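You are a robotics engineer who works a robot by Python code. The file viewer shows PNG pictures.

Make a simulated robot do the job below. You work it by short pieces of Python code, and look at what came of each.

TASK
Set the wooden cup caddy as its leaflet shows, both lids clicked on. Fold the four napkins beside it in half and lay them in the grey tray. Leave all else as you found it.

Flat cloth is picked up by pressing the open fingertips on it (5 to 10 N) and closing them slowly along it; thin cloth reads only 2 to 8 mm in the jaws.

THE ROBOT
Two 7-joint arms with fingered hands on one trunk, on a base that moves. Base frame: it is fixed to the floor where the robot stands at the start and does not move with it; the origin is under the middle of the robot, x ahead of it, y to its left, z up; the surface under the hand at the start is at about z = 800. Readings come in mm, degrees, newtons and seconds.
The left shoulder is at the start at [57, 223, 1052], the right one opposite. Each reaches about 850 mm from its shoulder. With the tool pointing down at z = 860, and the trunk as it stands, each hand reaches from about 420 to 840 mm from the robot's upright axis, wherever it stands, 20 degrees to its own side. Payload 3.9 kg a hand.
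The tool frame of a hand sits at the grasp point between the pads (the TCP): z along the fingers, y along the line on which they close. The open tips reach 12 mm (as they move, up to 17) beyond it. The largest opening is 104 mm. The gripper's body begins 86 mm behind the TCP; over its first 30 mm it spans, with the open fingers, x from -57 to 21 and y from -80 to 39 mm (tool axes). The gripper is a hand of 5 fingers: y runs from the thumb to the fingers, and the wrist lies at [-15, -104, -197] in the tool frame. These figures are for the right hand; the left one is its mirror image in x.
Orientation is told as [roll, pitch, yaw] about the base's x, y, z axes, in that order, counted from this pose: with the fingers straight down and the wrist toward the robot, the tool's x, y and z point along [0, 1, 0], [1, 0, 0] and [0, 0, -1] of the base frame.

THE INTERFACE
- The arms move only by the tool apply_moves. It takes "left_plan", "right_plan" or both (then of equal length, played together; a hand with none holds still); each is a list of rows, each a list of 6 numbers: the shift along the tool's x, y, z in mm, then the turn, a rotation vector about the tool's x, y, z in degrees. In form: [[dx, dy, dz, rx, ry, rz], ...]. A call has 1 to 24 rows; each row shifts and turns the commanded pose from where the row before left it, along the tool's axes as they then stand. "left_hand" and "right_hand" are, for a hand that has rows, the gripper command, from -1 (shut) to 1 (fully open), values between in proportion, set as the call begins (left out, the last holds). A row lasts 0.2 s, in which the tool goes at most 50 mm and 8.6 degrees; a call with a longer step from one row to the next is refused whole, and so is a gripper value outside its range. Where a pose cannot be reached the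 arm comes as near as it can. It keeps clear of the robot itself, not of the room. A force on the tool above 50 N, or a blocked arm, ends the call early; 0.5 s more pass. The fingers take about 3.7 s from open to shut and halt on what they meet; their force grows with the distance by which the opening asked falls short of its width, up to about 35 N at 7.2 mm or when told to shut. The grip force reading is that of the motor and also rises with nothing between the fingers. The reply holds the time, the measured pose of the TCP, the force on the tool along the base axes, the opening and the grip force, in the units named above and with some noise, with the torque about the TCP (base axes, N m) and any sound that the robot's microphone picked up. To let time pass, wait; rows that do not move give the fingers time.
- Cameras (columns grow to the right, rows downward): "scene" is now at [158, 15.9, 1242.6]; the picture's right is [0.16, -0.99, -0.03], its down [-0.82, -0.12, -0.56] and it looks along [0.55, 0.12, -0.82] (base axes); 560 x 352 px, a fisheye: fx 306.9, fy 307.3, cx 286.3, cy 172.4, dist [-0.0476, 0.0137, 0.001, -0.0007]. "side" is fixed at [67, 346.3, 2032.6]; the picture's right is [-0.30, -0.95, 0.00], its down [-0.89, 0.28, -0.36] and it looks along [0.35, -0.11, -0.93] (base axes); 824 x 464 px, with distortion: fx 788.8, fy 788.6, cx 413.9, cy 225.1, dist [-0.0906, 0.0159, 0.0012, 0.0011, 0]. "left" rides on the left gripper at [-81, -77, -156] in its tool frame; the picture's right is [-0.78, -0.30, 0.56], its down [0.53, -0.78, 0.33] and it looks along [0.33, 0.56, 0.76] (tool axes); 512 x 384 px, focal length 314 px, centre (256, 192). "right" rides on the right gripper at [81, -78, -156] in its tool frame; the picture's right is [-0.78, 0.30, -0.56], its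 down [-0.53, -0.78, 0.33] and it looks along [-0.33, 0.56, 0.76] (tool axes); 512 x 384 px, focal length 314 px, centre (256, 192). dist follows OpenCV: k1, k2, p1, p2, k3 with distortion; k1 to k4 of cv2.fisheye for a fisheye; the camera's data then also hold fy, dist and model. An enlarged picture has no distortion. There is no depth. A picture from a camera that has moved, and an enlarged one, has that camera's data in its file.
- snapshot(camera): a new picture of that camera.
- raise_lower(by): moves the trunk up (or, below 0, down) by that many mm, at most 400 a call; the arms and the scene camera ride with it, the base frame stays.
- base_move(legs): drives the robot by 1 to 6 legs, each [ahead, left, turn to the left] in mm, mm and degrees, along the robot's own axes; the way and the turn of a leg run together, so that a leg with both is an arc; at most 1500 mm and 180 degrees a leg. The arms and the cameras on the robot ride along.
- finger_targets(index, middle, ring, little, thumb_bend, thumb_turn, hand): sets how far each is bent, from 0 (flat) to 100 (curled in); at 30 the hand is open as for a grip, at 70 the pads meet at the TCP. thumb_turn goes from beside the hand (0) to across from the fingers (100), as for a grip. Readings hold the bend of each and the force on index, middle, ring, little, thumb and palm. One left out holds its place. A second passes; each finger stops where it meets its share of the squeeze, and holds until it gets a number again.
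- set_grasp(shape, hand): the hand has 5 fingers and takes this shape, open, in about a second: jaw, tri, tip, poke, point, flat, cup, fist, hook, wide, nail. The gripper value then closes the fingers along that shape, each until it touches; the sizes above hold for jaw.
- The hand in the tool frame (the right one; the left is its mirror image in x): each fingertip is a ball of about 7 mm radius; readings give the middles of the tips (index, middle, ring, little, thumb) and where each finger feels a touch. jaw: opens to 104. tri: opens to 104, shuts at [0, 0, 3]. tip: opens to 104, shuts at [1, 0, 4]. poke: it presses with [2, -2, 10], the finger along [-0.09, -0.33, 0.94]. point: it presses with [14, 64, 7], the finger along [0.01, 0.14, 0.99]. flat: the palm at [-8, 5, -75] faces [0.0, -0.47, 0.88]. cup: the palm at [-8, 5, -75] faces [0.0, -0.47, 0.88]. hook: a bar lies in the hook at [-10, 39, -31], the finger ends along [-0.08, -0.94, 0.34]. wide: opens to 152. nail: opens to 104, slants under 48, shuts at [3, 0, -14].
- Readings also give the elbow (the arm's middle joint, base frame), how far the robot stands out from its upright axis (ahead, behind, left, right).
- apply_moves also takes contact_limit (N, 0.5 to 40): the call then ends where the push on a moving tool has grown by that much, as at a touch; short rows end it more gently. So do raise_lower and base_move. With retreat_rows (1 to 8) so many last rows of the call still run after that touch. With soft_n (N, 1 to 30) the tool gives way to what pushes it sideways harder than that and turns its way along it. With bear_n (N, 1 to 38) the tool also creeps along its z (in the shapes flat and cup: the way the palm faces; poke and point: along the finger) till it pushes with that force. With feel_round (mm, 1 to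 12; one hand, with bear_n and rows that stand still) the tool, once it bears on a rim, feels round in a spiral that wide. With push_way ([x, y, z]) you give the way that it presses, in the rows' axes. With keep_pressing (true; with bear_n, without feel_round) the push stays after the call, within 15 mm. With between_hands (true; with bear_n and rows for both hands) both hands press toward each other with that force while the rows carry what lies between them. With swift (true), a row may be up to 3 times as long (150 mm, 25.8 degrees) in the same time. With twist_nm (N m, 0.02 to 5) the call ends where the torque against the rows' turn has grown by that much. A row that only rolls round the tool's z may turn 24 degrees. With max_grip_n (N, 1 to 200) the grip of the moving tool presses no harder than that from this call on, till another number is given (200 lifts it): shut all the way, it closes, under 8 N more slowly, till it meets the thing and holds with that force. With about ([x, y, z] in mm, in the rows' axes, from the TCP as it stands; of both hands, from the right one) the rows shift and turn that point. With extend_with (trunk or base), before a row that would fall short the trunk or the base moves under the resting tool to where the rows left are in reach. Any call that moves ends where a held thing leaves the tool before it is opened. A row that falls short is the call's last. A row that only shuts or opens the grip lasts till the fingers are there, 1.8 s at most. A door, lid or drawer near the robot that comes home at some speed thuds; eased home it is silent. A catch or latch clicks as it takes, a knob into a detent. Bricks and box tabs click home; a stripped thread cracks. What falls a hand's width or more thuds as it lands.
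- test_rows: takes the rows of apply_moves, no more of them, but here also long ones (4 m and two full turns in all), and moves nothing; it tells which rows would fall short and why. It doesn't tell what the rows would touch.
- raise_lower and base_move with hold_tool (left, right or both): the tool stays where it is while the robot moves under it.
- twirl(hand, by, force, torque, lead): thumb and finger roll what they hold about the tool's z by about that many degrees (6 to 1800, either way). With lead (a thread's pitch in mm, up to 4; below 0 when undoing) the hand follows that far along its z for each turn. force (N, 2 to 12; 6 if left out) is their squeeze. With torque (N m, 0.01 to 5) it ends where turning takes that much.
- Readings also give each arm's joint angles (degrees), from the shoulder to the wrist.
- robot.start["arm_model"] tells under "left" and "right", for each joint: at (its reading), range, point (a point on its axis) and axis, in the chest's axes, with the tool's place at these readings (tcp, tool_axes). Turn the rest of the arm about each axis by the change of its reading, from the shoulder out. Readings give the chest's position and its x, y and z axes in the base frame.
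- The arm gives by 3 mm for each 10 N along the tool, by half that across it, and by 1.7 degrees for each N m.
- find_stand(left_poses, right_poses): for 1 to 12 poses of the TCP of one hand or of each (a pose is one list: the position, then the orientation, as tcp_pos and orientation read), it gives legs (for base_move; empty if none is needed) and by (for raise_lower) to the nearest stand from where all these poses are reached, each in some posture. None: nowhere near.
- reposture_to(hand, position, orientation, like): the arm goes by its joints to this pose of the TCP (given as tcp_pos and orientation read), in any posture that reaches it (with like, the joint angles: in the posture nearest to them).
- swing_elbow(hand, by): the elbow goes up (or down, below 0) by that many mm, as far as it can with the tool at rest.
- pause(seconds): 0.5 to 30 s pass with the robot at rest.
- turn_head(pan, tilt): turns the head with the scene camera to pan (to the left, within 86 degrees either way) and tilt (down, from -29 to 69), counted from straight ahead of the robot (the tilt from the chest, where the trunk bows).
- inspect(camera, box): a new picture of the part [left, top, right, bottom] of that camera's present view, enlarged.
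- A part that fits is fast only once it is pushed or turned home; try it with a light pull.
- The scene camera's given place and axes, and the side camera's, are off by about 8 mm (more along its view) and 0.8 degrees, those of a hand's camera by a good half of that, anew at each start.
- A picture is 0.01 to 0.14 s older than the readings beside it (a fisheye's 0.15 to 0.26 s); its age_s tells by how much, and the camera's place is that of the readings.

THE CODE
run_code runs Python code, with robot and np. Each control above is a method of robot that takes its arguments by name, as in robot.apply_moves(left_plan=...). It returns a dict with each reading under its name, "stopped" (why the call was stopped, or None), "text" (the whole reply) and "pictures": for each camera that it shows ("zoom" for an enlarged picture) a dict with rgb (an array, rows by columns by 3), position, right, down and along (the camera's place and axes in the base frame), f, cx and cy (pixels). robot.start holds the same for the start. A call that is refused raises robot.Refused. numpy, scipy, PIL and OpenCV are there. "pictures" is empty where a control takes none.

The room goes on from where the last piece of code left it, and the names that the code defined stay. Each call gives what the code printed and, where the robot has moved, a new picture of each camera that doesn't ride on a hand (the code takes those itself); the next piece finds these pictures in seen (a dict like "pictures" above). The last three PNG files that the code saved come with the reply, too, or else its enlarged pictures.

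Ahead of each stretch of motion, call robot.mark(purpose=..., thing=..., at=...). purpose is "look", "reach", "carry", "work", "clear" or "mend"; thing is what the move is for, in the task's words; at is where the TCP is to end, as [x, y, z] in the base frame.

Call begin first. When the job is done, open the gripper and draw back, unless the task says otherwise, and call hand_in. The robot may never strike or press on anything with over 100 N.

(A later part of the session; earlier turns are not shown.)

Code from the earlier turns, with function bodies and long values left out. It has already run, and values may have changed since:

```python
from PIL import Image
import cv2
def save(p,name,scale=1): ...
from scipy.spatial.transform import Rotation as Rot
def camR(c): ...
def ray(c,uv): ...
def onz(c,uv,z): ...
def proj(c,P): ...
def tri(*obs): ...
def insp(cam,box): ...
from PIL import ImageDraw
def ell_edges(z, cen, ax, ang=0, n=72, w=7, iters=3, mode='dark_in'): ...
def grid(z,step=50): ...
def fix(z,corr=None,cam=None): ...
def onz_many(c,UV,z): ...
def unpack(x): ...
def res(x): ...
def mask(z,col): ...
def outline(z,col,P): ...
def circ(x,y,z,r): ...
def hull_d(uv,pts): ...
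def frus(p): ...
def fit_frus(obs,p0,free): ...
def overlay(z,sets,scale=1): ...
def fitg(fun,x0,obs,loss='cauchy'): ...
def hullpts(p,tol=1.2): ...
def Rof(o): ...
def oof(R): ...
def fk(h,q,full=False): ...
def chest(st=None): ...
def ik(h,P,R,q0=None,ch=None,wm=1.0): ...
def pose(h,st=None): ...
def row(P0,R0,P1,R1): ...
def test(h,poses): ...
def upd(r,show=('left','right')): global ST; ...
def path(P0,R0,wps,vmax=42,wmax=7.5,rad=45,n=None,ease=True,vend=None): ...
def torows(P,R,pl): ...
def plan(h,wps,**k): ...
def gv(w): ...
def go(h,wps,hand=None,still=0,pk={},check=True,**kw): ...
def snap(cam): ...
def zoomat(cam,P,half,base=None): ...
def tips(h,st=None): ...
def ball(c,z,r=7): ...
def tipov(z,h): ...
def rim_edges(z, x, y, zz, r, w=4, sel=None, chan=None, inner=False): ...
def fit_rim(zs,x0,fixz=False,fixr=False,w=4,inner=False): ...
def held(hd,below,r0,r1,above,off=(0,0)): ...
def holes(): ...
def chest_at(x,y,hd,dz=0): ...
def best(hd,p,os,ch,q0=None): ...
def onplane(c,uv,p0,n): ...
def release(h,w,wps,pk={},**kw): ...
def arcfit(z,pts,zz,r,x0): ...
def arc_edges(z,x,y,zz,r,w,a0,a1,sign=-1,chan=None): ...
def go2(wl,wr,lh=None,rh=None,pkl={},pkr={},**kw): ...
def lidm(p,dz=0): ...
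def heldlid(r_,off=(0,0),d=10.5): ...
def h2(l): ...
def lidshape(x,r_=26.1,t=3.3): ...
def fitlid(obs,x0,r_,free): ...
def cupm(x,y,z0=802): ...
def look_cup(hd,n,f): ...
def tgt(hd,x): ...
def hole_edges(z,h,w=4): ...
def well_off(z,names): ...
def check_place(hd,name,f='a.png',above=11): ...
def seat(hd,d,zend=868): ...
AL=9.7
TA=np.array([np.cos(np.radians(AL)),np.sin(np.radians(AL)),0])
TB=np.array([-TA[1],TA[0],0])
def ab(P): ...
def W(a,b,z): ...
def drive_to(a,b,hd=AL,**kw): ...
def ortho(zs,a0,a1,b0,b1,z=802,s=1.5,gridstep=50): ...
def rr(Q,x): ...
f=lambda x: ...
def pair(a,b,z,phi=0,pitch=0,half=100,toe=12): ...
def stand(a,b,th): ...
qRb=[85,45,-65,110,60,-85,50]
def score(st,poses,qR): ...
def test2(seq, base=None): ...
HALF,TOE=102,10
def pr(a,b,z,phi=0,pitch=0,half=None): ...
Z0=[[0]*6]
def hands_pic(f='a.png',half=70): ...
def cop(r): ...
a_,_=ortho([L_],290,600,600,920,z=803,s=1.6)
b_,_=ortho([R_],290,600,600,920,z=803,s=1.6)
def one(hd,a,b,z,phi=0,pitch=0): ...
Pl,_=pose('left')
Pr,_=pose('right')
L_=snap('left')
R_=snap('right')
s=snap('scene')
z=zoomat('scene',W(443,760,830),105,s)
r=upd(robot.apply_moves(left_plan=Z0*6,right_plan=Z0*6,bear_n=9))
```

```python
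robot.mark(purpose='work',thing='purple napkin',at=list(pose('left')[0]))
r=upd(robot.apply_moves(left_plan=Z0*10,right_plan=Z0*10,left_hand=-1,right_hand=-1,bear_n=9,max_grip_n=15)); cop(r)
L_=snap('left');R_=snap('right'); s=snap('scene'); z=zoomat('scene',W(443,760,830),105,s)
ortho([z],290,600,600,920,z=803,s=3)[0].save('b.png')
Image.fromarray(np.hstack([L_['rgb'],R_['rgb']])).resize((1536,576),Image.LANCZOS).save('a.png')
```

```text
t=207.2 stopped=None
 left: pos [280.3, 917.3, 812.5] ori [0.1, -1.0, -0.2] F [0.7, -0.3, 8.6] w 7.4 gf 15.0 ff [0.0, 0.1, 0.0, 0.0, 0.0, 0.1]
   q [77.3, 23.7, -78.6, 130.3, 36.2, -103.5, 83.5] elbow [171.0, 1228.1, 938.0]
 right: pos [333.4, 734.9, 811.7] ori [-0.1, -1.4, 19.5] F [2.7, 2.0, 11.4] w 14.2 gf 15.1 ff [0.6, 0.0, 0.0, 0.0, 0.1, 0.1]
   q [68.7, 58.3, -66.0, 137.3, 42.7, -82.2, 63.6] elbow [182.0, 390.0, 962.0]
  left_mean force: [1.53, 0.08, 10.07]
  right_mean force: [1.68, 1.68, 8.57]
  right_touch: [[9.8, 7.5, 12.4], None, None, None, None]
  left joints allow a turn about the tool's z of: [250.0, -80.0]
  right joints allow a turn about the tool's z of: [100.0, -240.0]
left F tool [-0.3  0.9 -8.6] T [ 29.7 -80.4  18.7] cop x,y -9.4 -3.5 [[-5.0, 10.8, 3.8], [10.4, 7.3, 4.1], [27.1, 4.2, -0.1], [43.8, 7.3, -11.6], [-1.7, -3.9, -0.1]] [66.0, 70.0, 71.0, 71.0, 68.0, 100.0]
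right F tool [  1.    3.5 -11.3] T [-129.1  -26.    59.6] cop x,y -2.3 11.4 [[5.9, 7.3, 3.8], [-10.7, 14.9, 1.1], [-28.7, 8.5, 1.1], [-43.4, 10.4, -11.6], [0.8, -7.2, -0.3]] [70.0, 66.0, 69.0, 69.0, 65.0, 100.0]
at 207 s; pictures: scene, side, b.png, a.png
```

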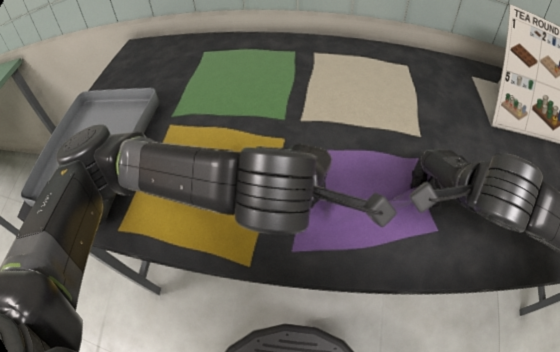

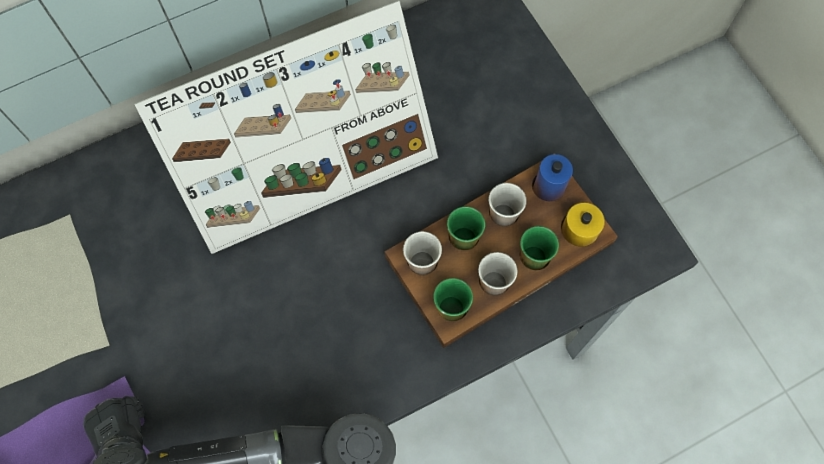

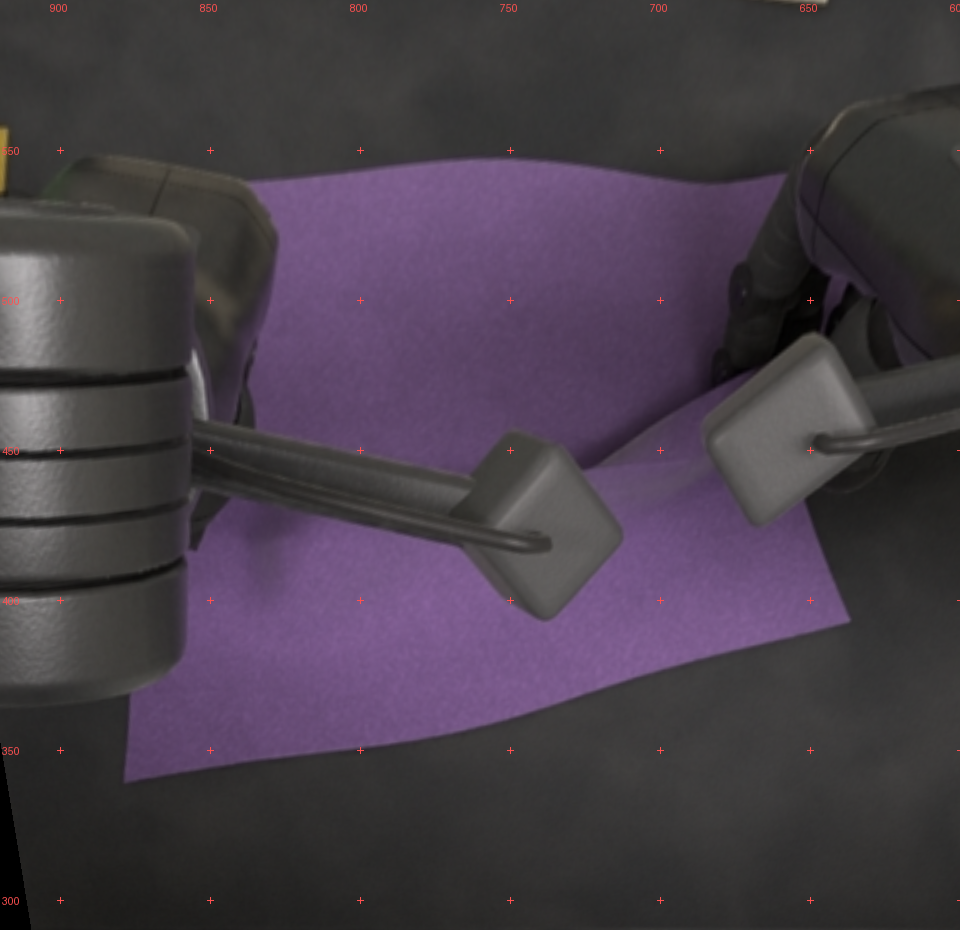

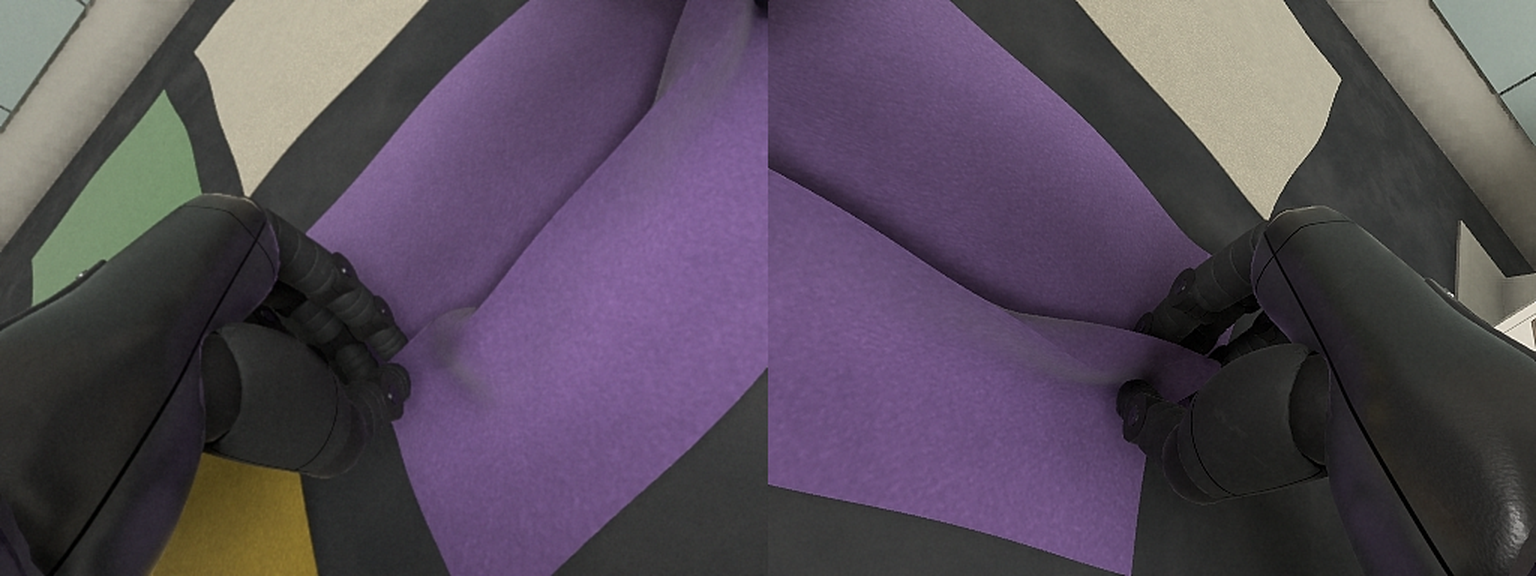

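```python
robot.mark(purpose='work',thing='purple napkin',at=list(W(470,860,950)))
Pl,_=pose('left'); Pr,_=pose('right')
r=go2([(Pl+[0,0,25],None),one('left',445,860,880)],[(Pr+[0,0,25],None),one('right',450,666,880)],pkl=dict(vmax=12,rad=10),pkr=dict(vmax=12,rad=10))
def views(zc=None,half=105):
    L_=snap('left');R_=snap('right'); s=snap('scene'); C=(pose('left')[0]+pose('right')[0])/2-[0,0,40]
    z=zoomat('scene',C if zc is None else zc,half,s); save(z,'b.png',2)
    Image.fromarray(np.hstack([L_['rgb'],R_['rgb']])).resize((1536,576),Image.LANCZOS).save('a.png'); return L_,R_,z
V=views()
```

```text
t=209.7 stopped=None
 left: pos [293.1, 923.4, 876.1] ori [0.1, 0.3, -0.3] F [0.5, 0.1, -0.4] w 7.4 gf 14.8 ff [0.0, 0.0, 0.0, 0.0, 0.1, 0.1]
   q [90.0, 24.4, -75.8, 128.3, 51.6, -102.8, 84.5] elbow [187.0, 1234.0, 1005.0]
 right: pos [330.3, 732.1, 874.1] ori [0.1, 0.8, 20.1] F [0.1, 1.0, -0.5] w 0.0 gf 15.1 ff [0.0, 0.1, 0.0, 0.0, 0.0, 0.1]
   q [77.7, 57.3, -59.8, 137.2, 57.8, -89.7, 61.2] elbow [198.0, 395.0, 989.0]
  left joints allow a turn about the tool's z of: [240.0, -90.0]
  right joints allow a turn about the tool's z of: [100.0, -230.0]
at 210 s; pictures: scene, side, b.png, a.png
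```

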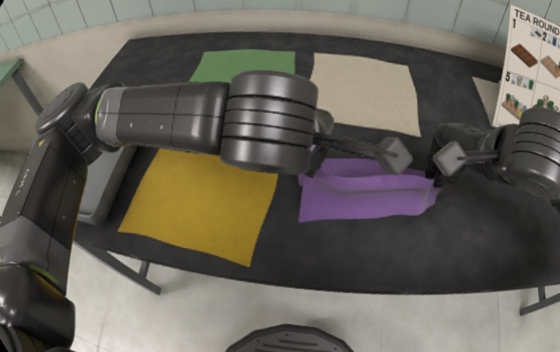

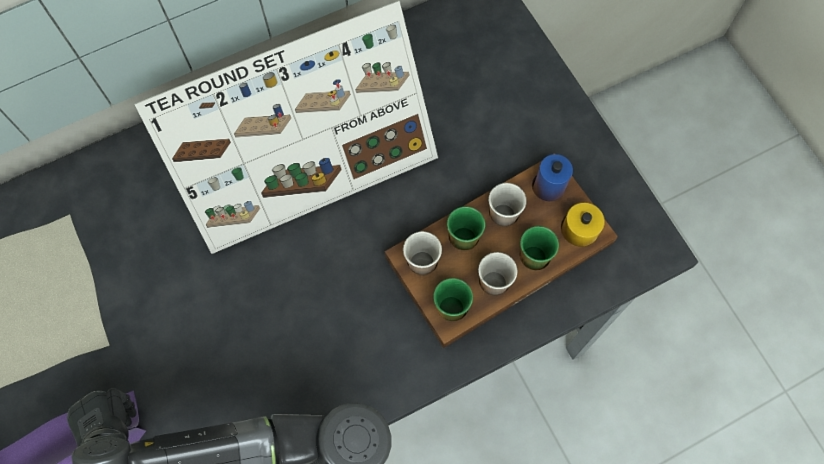

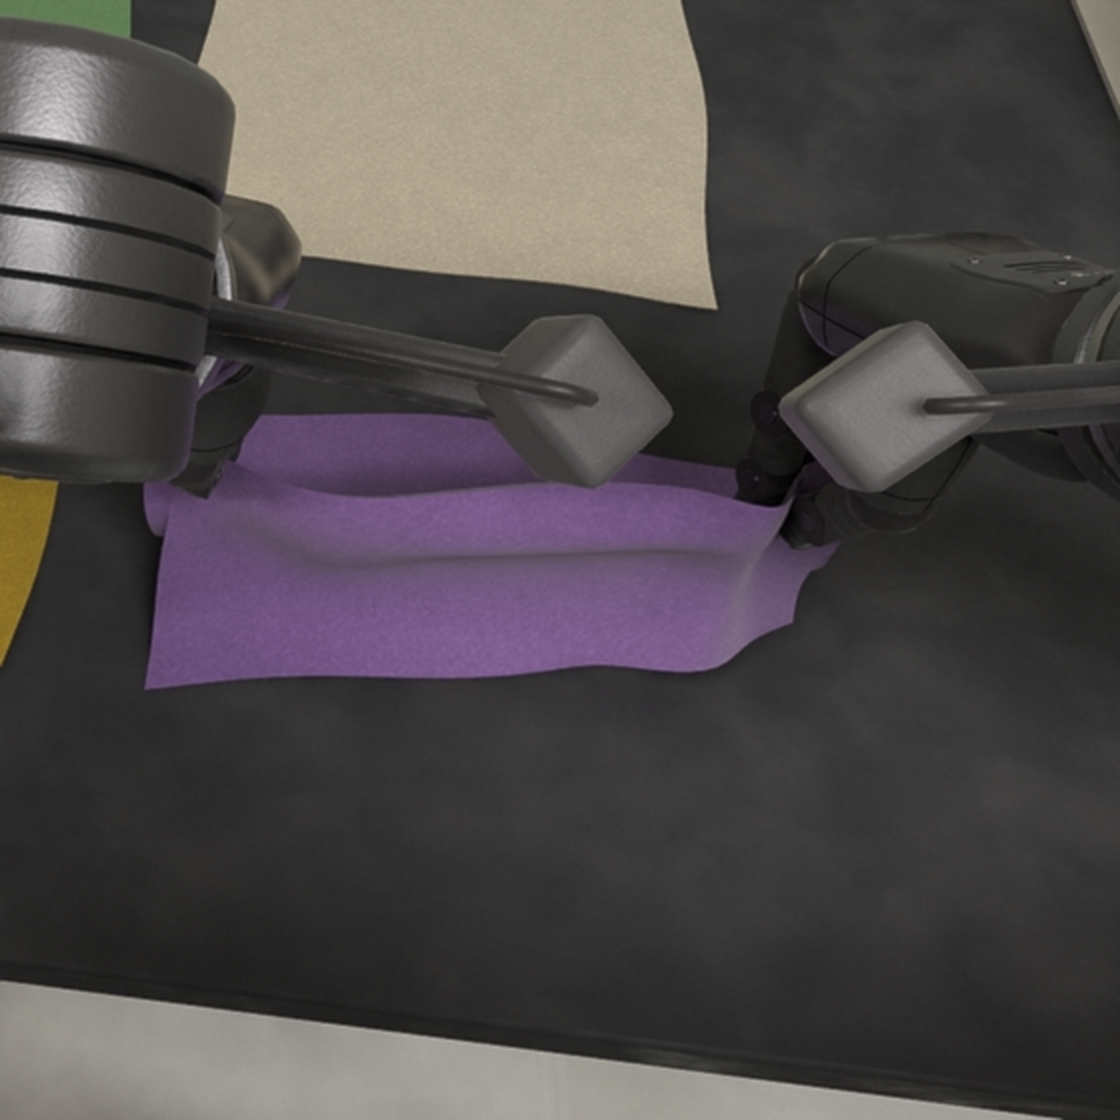

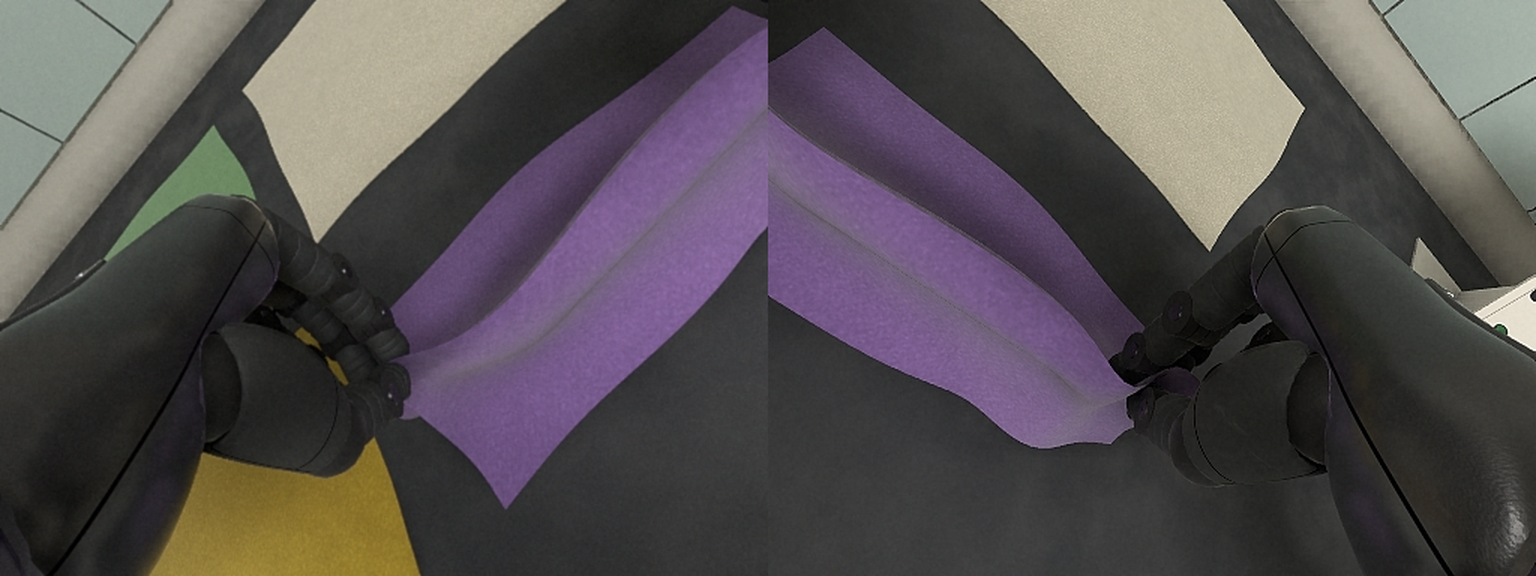

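```python
robot.mark(purpose='carry',thing='purple napkin',at=list(W(470,870,965)))
pp=pr(470,775,965,0,0,half=104)
r=go2([pp['left']],[pp['right']],pkl=dict(vmax=22),pkr=dict(vmax=22))
V=views(half=115)
```

```text
t=211.8 stopped=None
 left: pos [315.4, 945.4, 965.3] ori [0.0, 0.3, -0.4] F [0.6, -3.0, -0.5] w 7.4 gf 15.0 ff [0.0, 0.1, 0.0, 0.1, 0.0, 0.1]
   q [105.1, 28.0, -72.6, 121.9, 67.7, -99.5, 79.1] elbow [177.0, 1252.0, 1085.0]
 right: pos [349.8, 741.8, 965.5] ori [-0.3, 0.0, 19.6] F [-0.4, 3.8, -0.6] w 0.0 gf 14.8 ff [0.0, 0.1, 0.0, 0.0, 0.0, 0.0]
   q [90.6, 50.7, -54.1, 129.4, 69.6, -99.4, 58.6] elbow [231.0, 424.0, 1028.0]
  left joints allow a turn about the tool's z of: [220.0, -140.0]
  right joints allow a turn about the tool's z of: [140.0, -220.0]
at 213 s; pictures: scene, side, b.png, a.png
```

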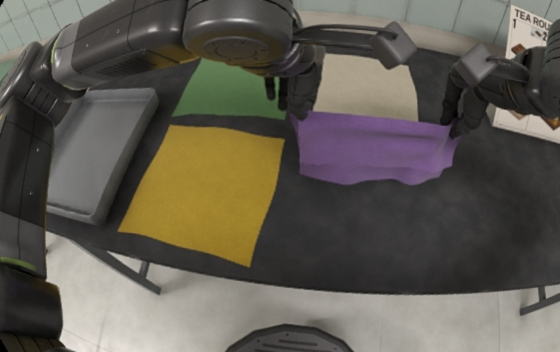

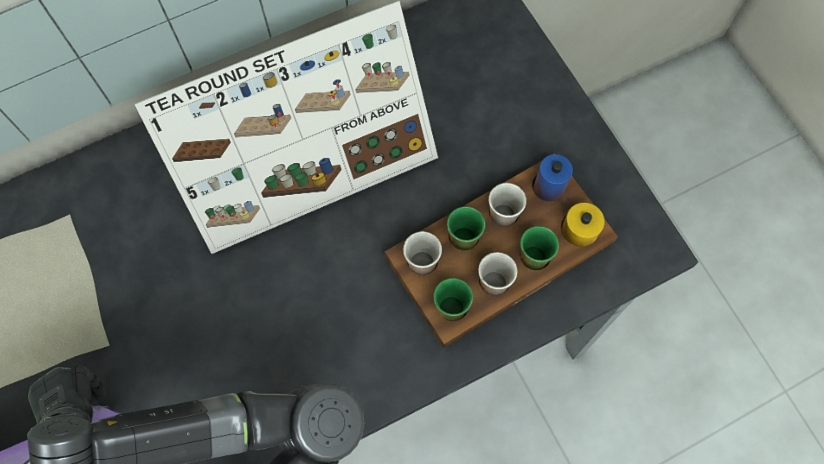

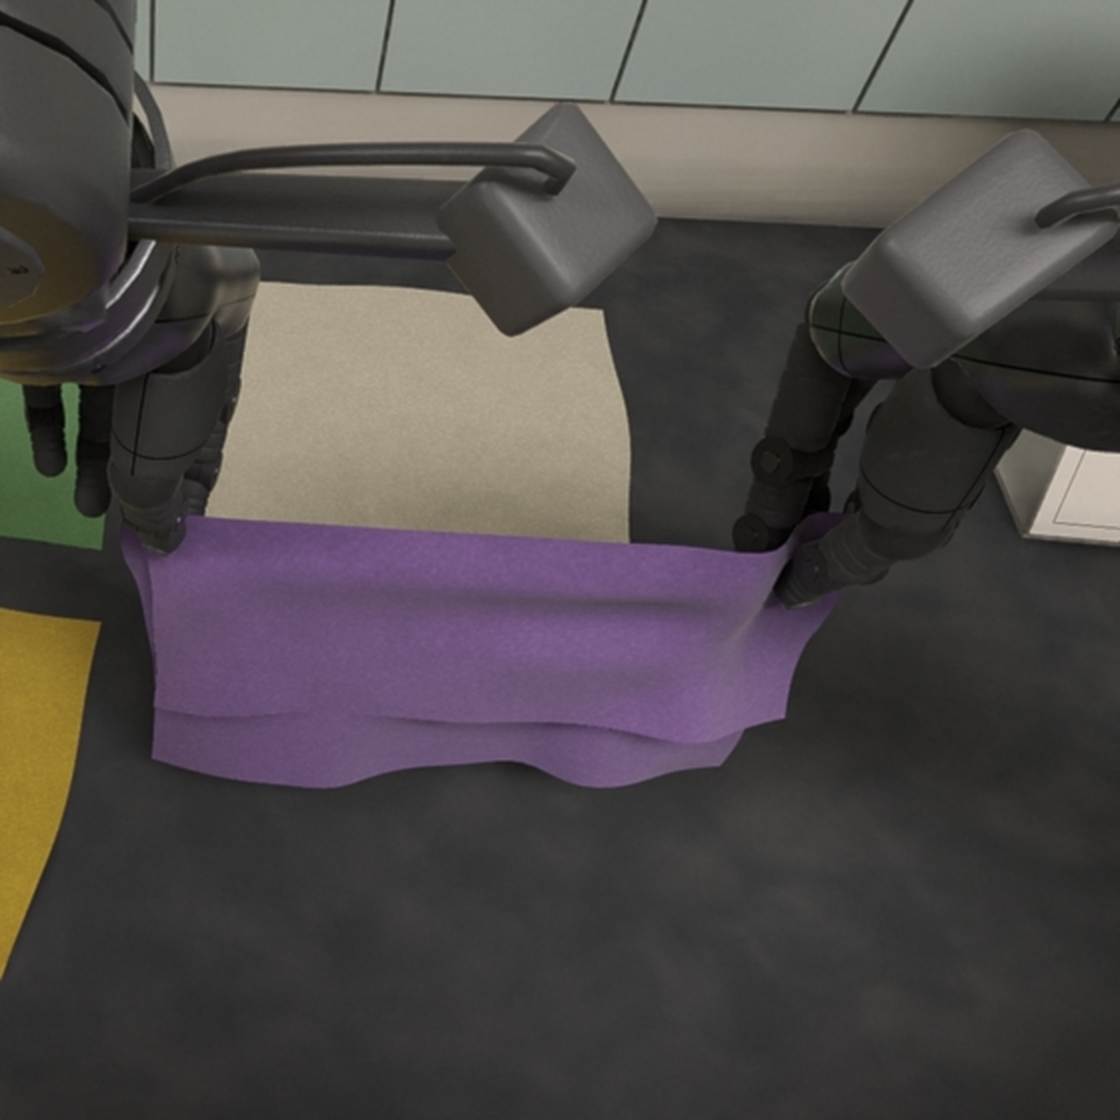

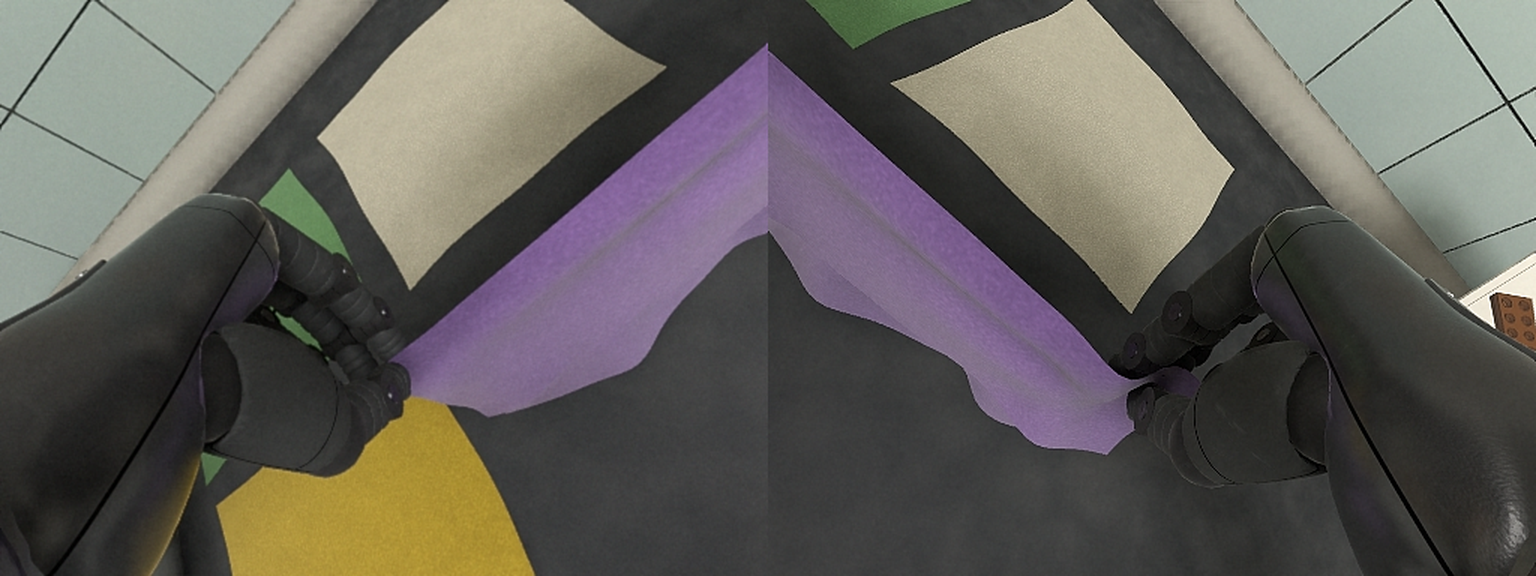

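```python
c=fix(V[2])
for n,uv in [('front L',(155,707)),('front mid',(450,718)),('front R',(786,717)),('back L',(152,757)),('back mid',(400,772)),('back mid2',(600,787)),('back R',(722,766)),('top',(450,531))]:
    p=onplane(c,np.array(uv)/2,W(470,0,0),TA); print(n,ab(p),round(p[2]))
print('FR',*tri((c,(393,358.5)),(fix(V[1]),((1108-768)/1.5,455/1.5))),'FL',*tri((c,(77.5,353.5)),(fix(V[0]),(490/1.5,416/1.5))))
print(ab(tri((c,(393,358.5)),(fix(V[1]),((1108-768)/1.5,455/1.5)))[0]),ab(tri((c,(77.5,353.5)),(fix(V[0]),(490/1.5,416/1.5)))[0]))
print(ab(tips('left')),ab(tips('right')))
```

```text
front L [470.  880.9] 853
front mid [470.  758.5] 864
front R [470.  634.9] 883
back L [470.  881.7] 814
back mid [470.  770.5] 820
back mid2 [470.  684.9] 823
back R [470.  643.6] 847
top [470.  782.4] 969
FR [346.6 709.4 894.4] [0.8 0.8] FL [308.1 945.5 862.2] [0.2 0.2]
[461.2 640.9] [463.  880.1]
[[479.9 871.9]
 [479.2 887.7]
 [479.1 904.7]
 [485.1 920.6]
 [466.  877.8]] [[468.9 680.9]
 [480.7 663. ]
 [474.8 644.8]
 [477.6 631.9]
 [466.  667.6]]
at 213 s; pictures: none, as the robot has not moved
```

```python
z=zoomat('scene',W(470,765,905),90)
c=fix(z); s_=4
Bg,Zg=np.meshgrid(np.arange(905,620,-1/s_),np.arange(990,800,-1/s_))
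P=467*TA+Bg.reshape(-1,1)*TB+Zg.reshape(-1,1)*np.array([0,0,1.])
uv=proj(c,P); im=cv2.remap(z['rgb'],uv[:,0].reshape(Bg.shape).astype(np.float32),uv[:,1].reshape(Bg.shape).astype(np.float32),cv2.INTER_CUBIC)
g=cv2.GaussianBlur(im.astype(np.float32),(0,0),2); o=np.clip((g-np.array([70,45,85]))*3.5,0,255).astype(np.uint8)
I=Image.fromarray(o); d=ImageDraw.Draw(I)
for zz in range(810,990,10): d.text((2,(990-zz)*s_-5),str(zz),fill=(255,255,0)); d.line([25,(990-zz)*s_,35,(990-zz)*s_],fill=(255,255,0))
for bb in range(640,900,20): d.text(((905-bb)*s_-8,2),str(bb),fill=(255,255,0))
I.save('b.png')
o=[zoomat(hd,pose(hd)[0]-[0,0,25],75)['rgb'] for hd in('left','right')]
Image.fromarray(np.hstack(o)).resize((1536,576),Image.LANCZOS).point(lambda v:min(255,int(v*1.5))).save('a.png')
```

```text
at 213 s; pictures: b.png, a.png
```

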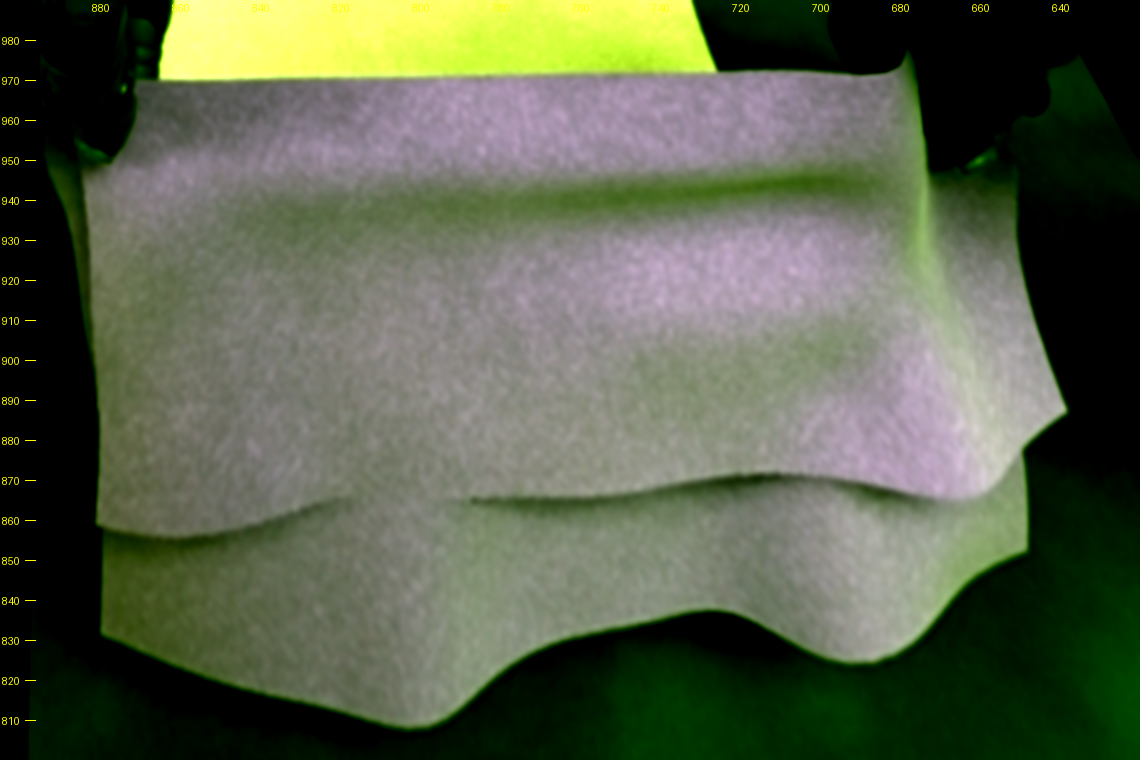

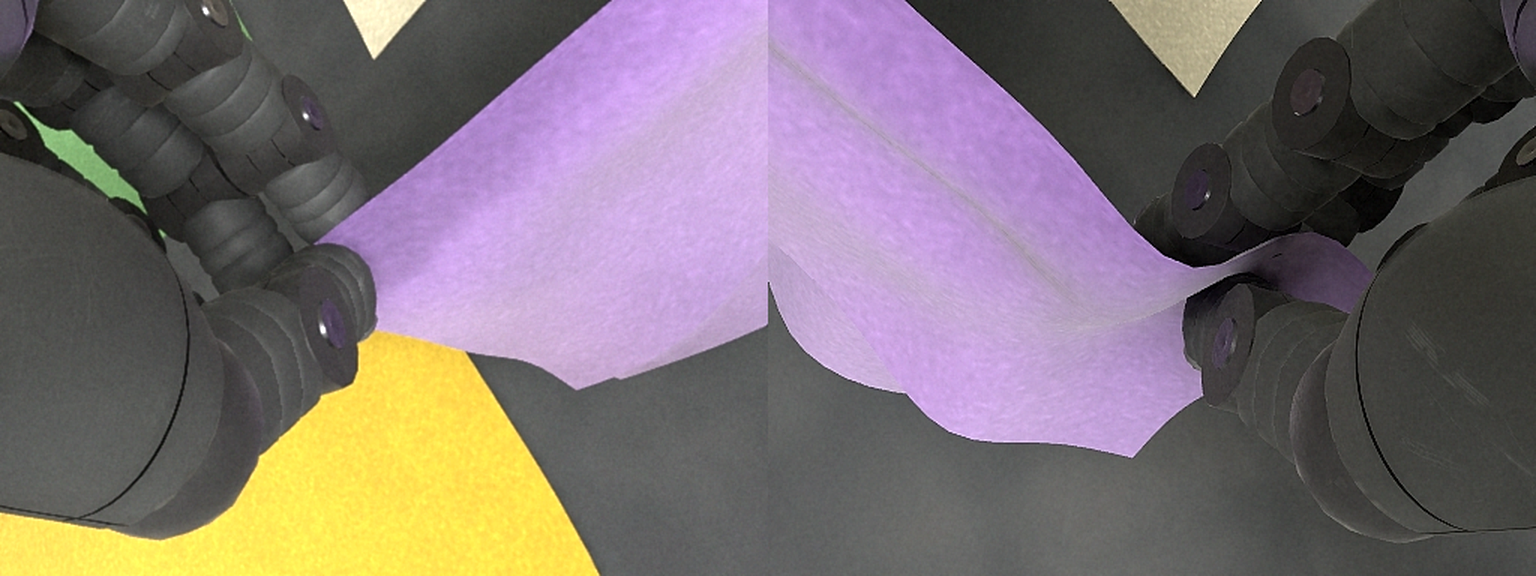

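```python
HALF=102
for TS in [(105,930,54),(95,900,56)]:
    seq=[pr(480,800,1020),(pr(420,1270,1020,66),TS),(pr(460,1280,1015,80),TS),(pr(477,1280,1000,90),TS),(pr(477,1280,920,90),TS),(pr(477,1340,880,90,5),TS),(pr(477,1400,825,90,12),TS),(pr(477,1440,860,90,12),TS),(pr(477,1420,930,90,0),TS)]
    print(TS,test2(seq)); print(score(TS,[s_[0] for s_ in seq[1:]],qRb))
```

```text
(105, 930, 54) every row is in reach
[[18, 19, 20, 24, 32, 33, 35, 29], [20, 27, 29, 38, 38, 39, 30, 40]]
(95, 900, 56) right hand would fall short: row 8 (row 8: joint 4 at its end (1 is at the shoulder); short by 6.0 mm and 0.0 degrees; another posture of the arm reaches the last pose; with extend_with the robot looks for a place from which the rows are in reach)
[[19, 19, 20, 24, 32, 37, 38, 31], [21, 28, 30, 38, 38, 37, -4, 40]]
at 213 s; pictures: scene, side
```

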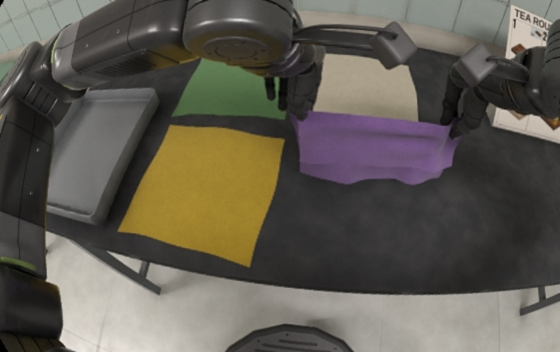

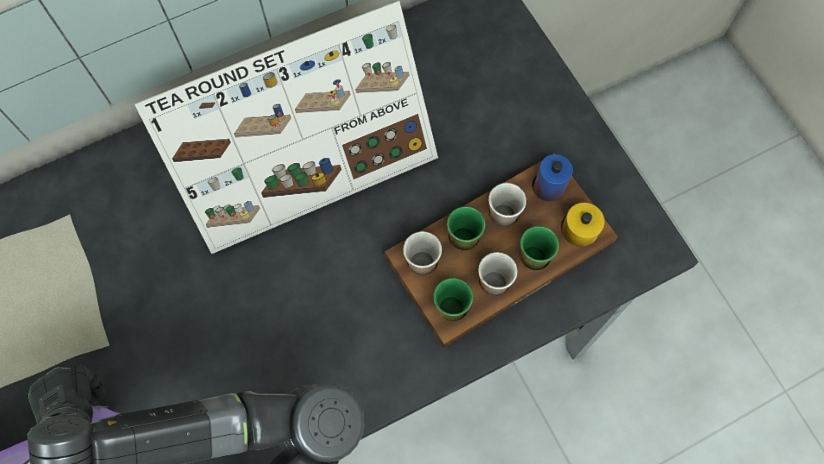

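```python
def pairx(v):
    a,b,z,phi,pitch,half,dz,dy=v   # dz,dy: right hand relative to left (height, forward)
    Rz=Rot.from_euler('z',AL+phi,degrees=True).as_matrix(); Rp=Rz@Rot.from_euler('y',pitch,degrees=True).as_matrix(); C=W(a,b,z)
    return {'left':(C+Rz@[0,half,0],Rp@Rof([0,0,-TOE])),'right':(C+Rz@[dy,-half,dz],Rp@Rof([0,0,TOE]))}
def pair_now():
    (Pl,Rl),(Pr,Rr)=pose('left'),pose('right')
    Rm=Rl@Rof([0,0,-TOE]).T; e=Rot.from_matrix(Rm).as_euler('ZYX',degrees=True); e2=Rot.from_matrix(Rr@Rof([0,0,TOE]).T).as_euler('ZYX',degrees=True); e=(e+e2)/2
    Rz=Rot.from_euler('z',e[0],degrees=True).as_matrix(); d=Rz.T@(Pr-Pl); half=-d[1]/2; C=Pl-Rz@[0,half,0]
    return np.array([*ab(C),C[2],e[0]-AL,e[1],half,d[2],d[0]])
def pmove(wps,vmax=40,wmax=6.5,rad=40,lh=None,rh=None,still=0,ease=True,lead=0,**kw):
    v0=pair_now(); V=[v0]
    for w in wps:
        v=V[-1].copy()
        for i,x in enumerate(w):
            if x is not None: v[i]=x
        V.append(v)
    def dist(u,v):
        p,q=pairx(u),pairx(v); return max(max(np.linalg.norm(p[h][0]-q[h][0]) for h in p),max(abs(u[3]-v[3]),abs(u[4]-v[4]))*vmax/wmax,1e-3)
    seg=[dist(V[i],V[i+1]) for i in range(len(wps))]; cum=np.r_[0,np.cumsum(seg)]; V=np.array(V)
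    def at(s):
        for i in range(1,len(V)-1):
            r=min(rad,seg[i-1]*.5,seg[i]*.5)
            if abs(s-cum[i])<r:
                a=V[i]+(V[i-1]-V[i])*r/seg[i-1]; b=V[i]+(V[i+1]-V[i])*r/seg[i]; t=(s-cum[i]+r)/(2*r); return (1-t)**2*a+2*t*(1-t)*V[i]+t*t*b
        return np.array([np.interp(s,cum,V[:,k]) for k in range(8)])
    def prof(m):
        w=np.ones(m)
        if ease:
            for i,f in enumerate([.35,.7]):
                if m>i: w[i]=min(w[i],f)
            for i,f in enumerate([.25,.5,.8]):
                if m>i: w[-1-i]=min(w[-1-i],f)
        return w
    m=1
    while prof(m).sum()*vmax<cum[-1]: m+=1
    w=prof(m); pl=[pairx(at(s)) for s in np.cumsum(w)/w.sum()*cum[-1]]
    k={h+'_plan':Z0*lead+torows(*pose(h),[p[h] for p in pl])+Z0*still for h in('left','right')}; assert len(k['left_plan'])<=24,len(k['left_plan'])
    t=robot.test_rows(**k)['text']
    if 'would fall short' in t: print(t); raise Exception('short')
    if lh is not None:k['left_hand']=lh
    if rh is not None:k['right_hand']=rh
    r=upd(robot.apply_moves(**k,**kw)); print('pair',pair_now()); return r
print(pair_now())
robot.mark(purpose='carry',thing='purple napkin',at=list(pairx([477,1380,825,90,10,102,0,0])['left'][0]))
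r=pmove([(475,800,1020,0,0,102,0,0)],vmax=25)
r=drive_to(110,945,AL+54); print(pair_now())
```

```text
[470.  775.5 965.3  -0.1   0.1 103.2   0.2  -0. ]
t=214.9 stopped=None
 left: pos [316.0, 970.3, 1019.2] ori [0.1, -0.2, -0.4] F [0.4, -2.5, 0.2] w 7.4 gf 14.9 ff [0.1, 0.0, 0.0, 0.1, 0.0, 0.1]
   q [109.7, 30.9, -67.4, 118.9, 74.1, -101.9, 73.5] elbow [163.0, 1266.0, 1110.0]
 right: pos [350.9, 767.8, 1019.7] ori [0.2, 0.0, 19.6] F [-0.4, 2.5, -0.6] w 0.0 gf 14.8 ff [0.0, 0.0, 0.0, 0.1, 0.0, 0.0]
   q [101.6, 44.6, -56.8, 122.9, 75.6, -102.7, 60.8] elbow [252.0, 453.0, 1071.0]
  left joints allow a turn about the tool's z of: [210.0, -140.0]
  right joints allow a turn about the tool's z of: [140.0, -200.0]
pair [ 474.8  800.4 1019.2   -0.1   -0.1  102.7    0.5    0.6]
t=217.9 stopped=None
 left: pos [100.8, 1373.9, 1019.3] ori [0.1, -0.2, 53.2] F [2.5, -0.9, 0.1] w 7.4 gf 15.3 ff [0.0, 0.0, 0.1, 0.0, 0.1, 0.0]
   q [109.7, 30.9, -67.4, 119.0, 74.1, -101.9, 73.6] elbow [-228.0, 1427.0, 1110.0]
 right: pos [284.5, 1282.0, 1019.7] ori [0.2, 0.0, 73.2] F [-2.9, 1.3, -0.5] w 0.0 gf 15.5 ff [0.1, 0.1, 0.0, 0.0, 0.1, 0.1]
   q [101.6, 44.6, -56.8, 123.0, 75.6, -102.7, 60.9] elbow [479.0, 1016.0, 1071.0]
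base [-52.1, 948.7, 62.5] [108.5 943.9]
[ 413.4 1276.2 1019.3   53.5   -0.1  102.7    0.4    0.8]
at 218 s; pictures: scene, side
```

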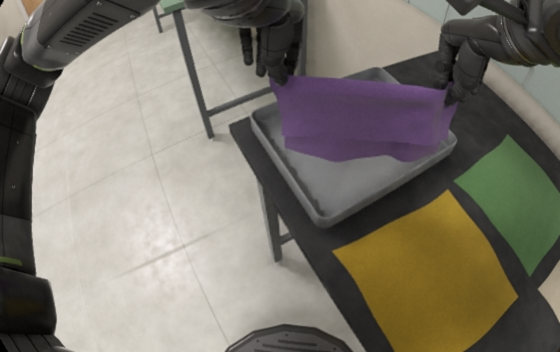

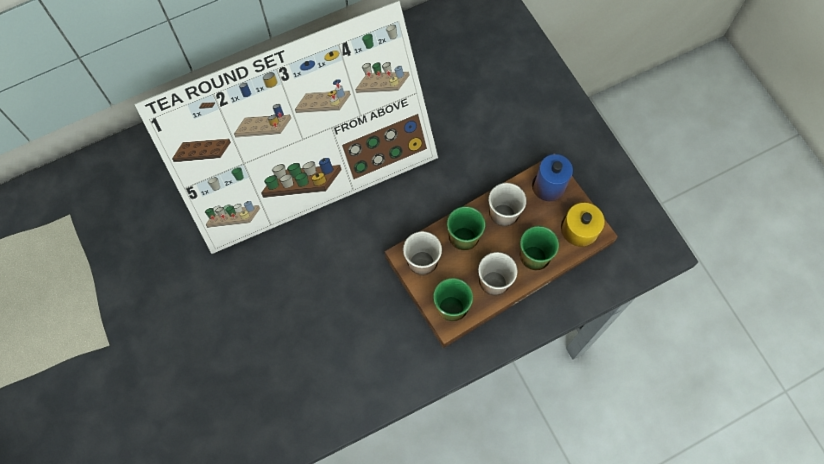

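```python
r=pmove([(484,1272,1010,90,0,102,-15,0),(484,1272,962,90,0,101,-24,0)],vmax=28,wmax=5,rad=30,still=2)
V=views(W(490,1330,860),125)
```

```text
t=221.5 stopped=None
 left: pos [164.2, 1318.3, 962.1] ori [0.2, 0.1, 89.7] F [0.9, 0.6, -0.1] w 7.4 gf 15.3 ff [0.1, 0.0, 0.0, 0.0, 0.0, 0.1]
   q [131.7, 6.5, -99.3, 108.6, 88.9, -97.1, 124.6] elbow [-111.0, 1359.0, 1224.0]
 right: pos [362.8, 1352.5, 938.1] ori [0.0, 0.0, 109.5] F [-1.7, 0.2, -0.2] w 0.0 gf 14.5 ff [0.1, 0.1, 0.0, 0.0, 0.0, 0.0]
   q [85.7, 48.1, -55.1, 99.5, 84.0, -78.6, 0.4] elbow [484.0, 994.0, 1008.0]
  left_mean force: [1.12, 0.57, -0.2]
  right_mean force: [-1.56, 0.27, -0.23]
  left joints allow a turn about the tool's z of: [260.0, -80.0]
  right joints allow a turn about the tool's z of: [190.0, -140.0]
pair [ 484.7 1271.6  962.1   89.9    0.   100.8  -24.     0.6]
at 222 s; pictures: scene, side, b.png, a.png
```

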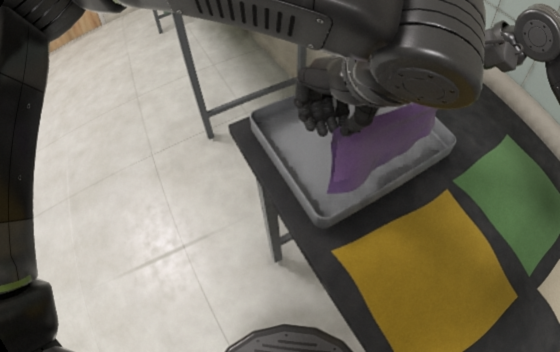

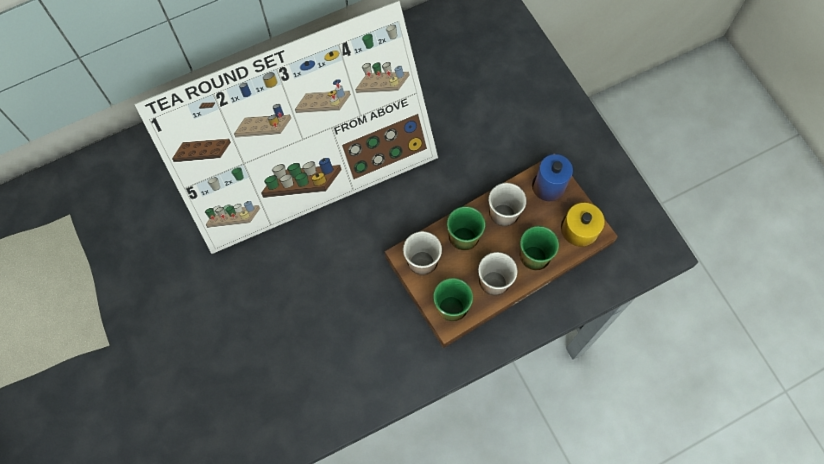

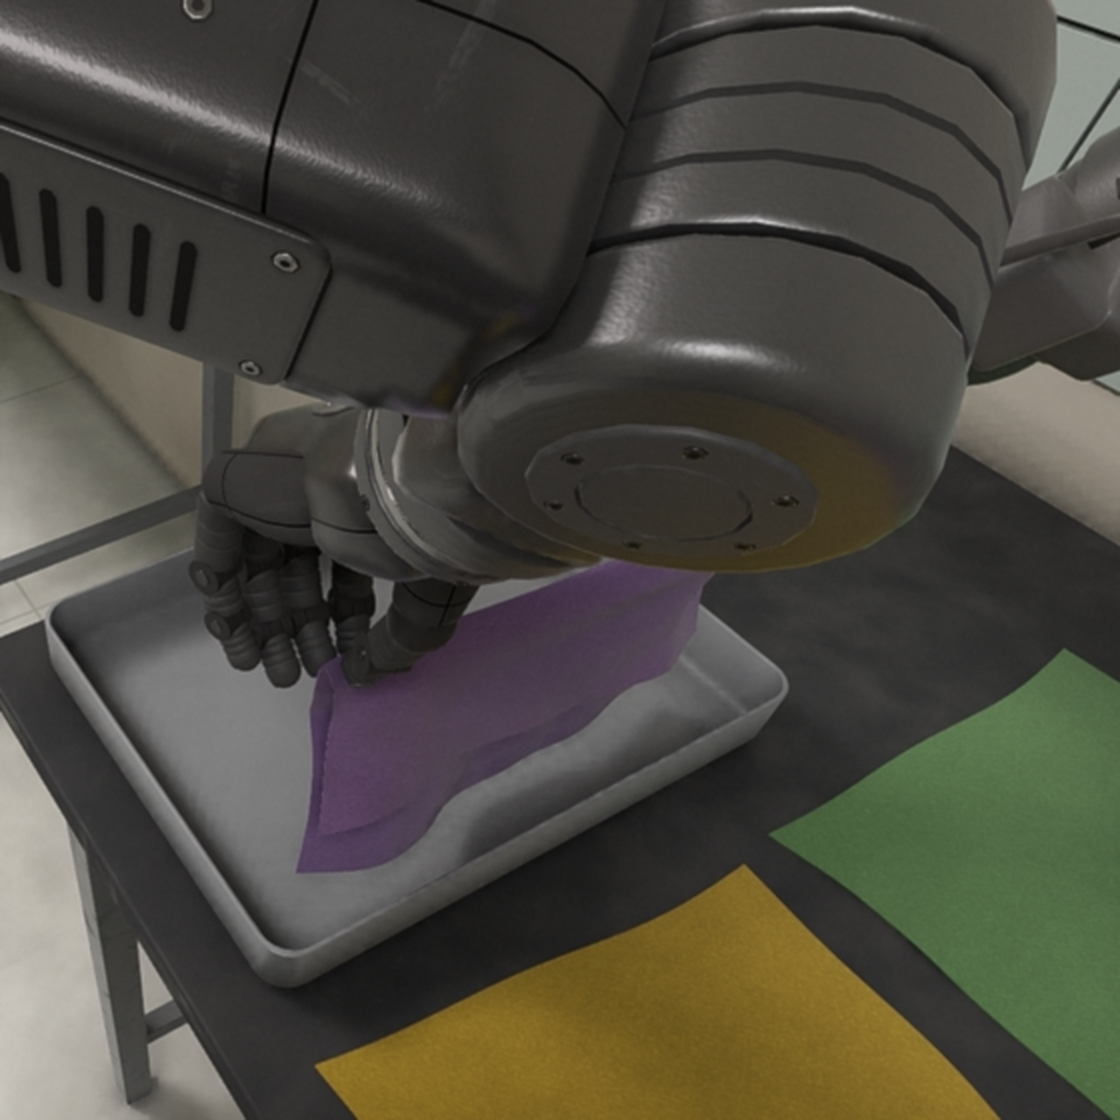

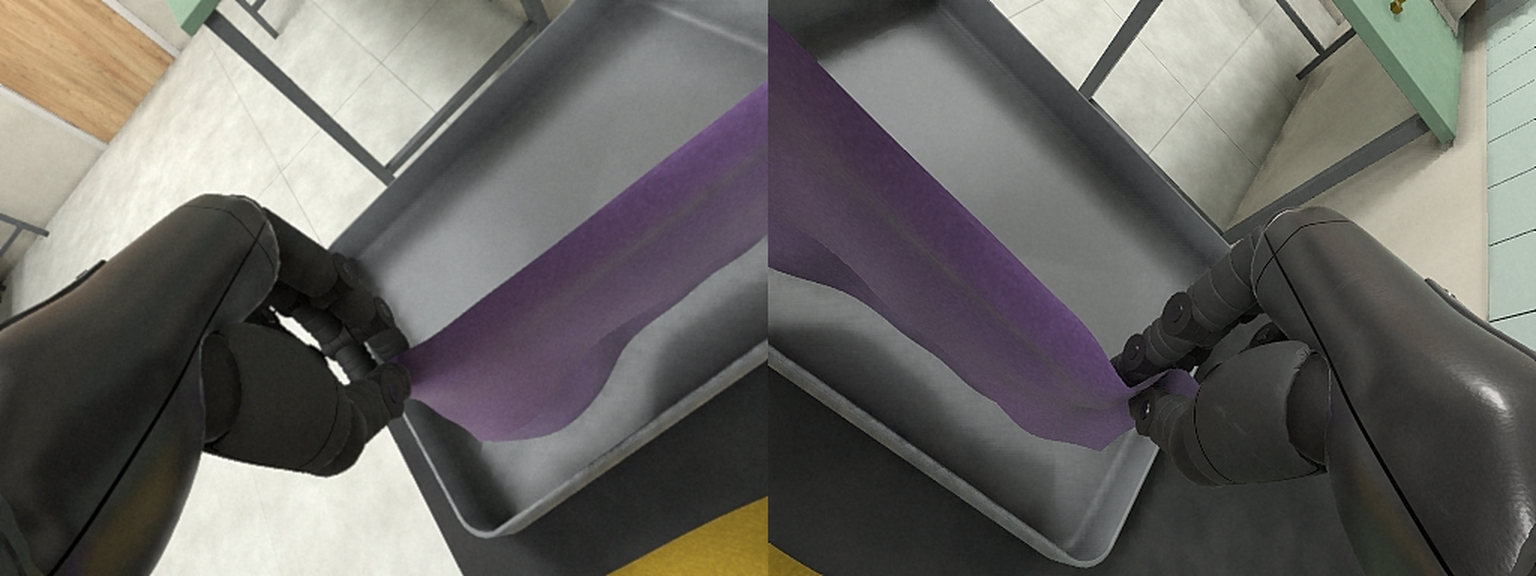

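```python
def T3(*obs):
    P,e=tri(*[(fix(z),np.array(uv)/s_) for z,uv,s_ in obs]); return np.r_[ab(P),P[2]].round(),e.round(1)
print('long near corner',T3((V[2],(297,871),2),(V[0],(485,441),1.5)))
print('short far corner',T3((V[2],(696,630),2),(V[1],(1101-768,450),1.5)))
c=fix(V[2])
for n,uv in [('short near',(320,833)),('long near',(297,871)),('long mid',(520,762)),('long far',(672,668)),('short mid',(520,735))]:
    p=onplane(c,np.array(uv)/2,W(0,1270,0),TB); print(n,ab(p),round(p[2]))
def trayrim(z=838.4):
    t=np.linspace(0,2*np.pi,200); q=np.c_[np.sign(np.cos(t))*(164-17)+17*np.cos(t),np.sign(np.sin(t))*(130-17)+17*np.sin(t)]
    q=np.vstack([np.linspace(q[i],q[i+1],1+int(np.linalg.norm(q[i]-q[i+1])/3)) for i in range(len(q)-1)])+[491,1351]
    return q[:,:1]*TA+q[:,1:]*TB+[0,0,z]
overlay(V[2],[trayrim()],2).save('b.png')
```

```text
long near corner (array([ 363., 1264.,  830.]), array([1.1, 1.1]))
short far corner (array([ 615., 1267.,  858.]), array([1.4, 1.4]))
short near [ 379.8 1270. ] 841
long near [ 369.4 1270. ] 814
long mid [ 515.2 1270. ] 807
long far [ 616.8 1270. ] 826
short mid [ 504.4 1270. ] 838
at 222 s; pictures: b.png
```

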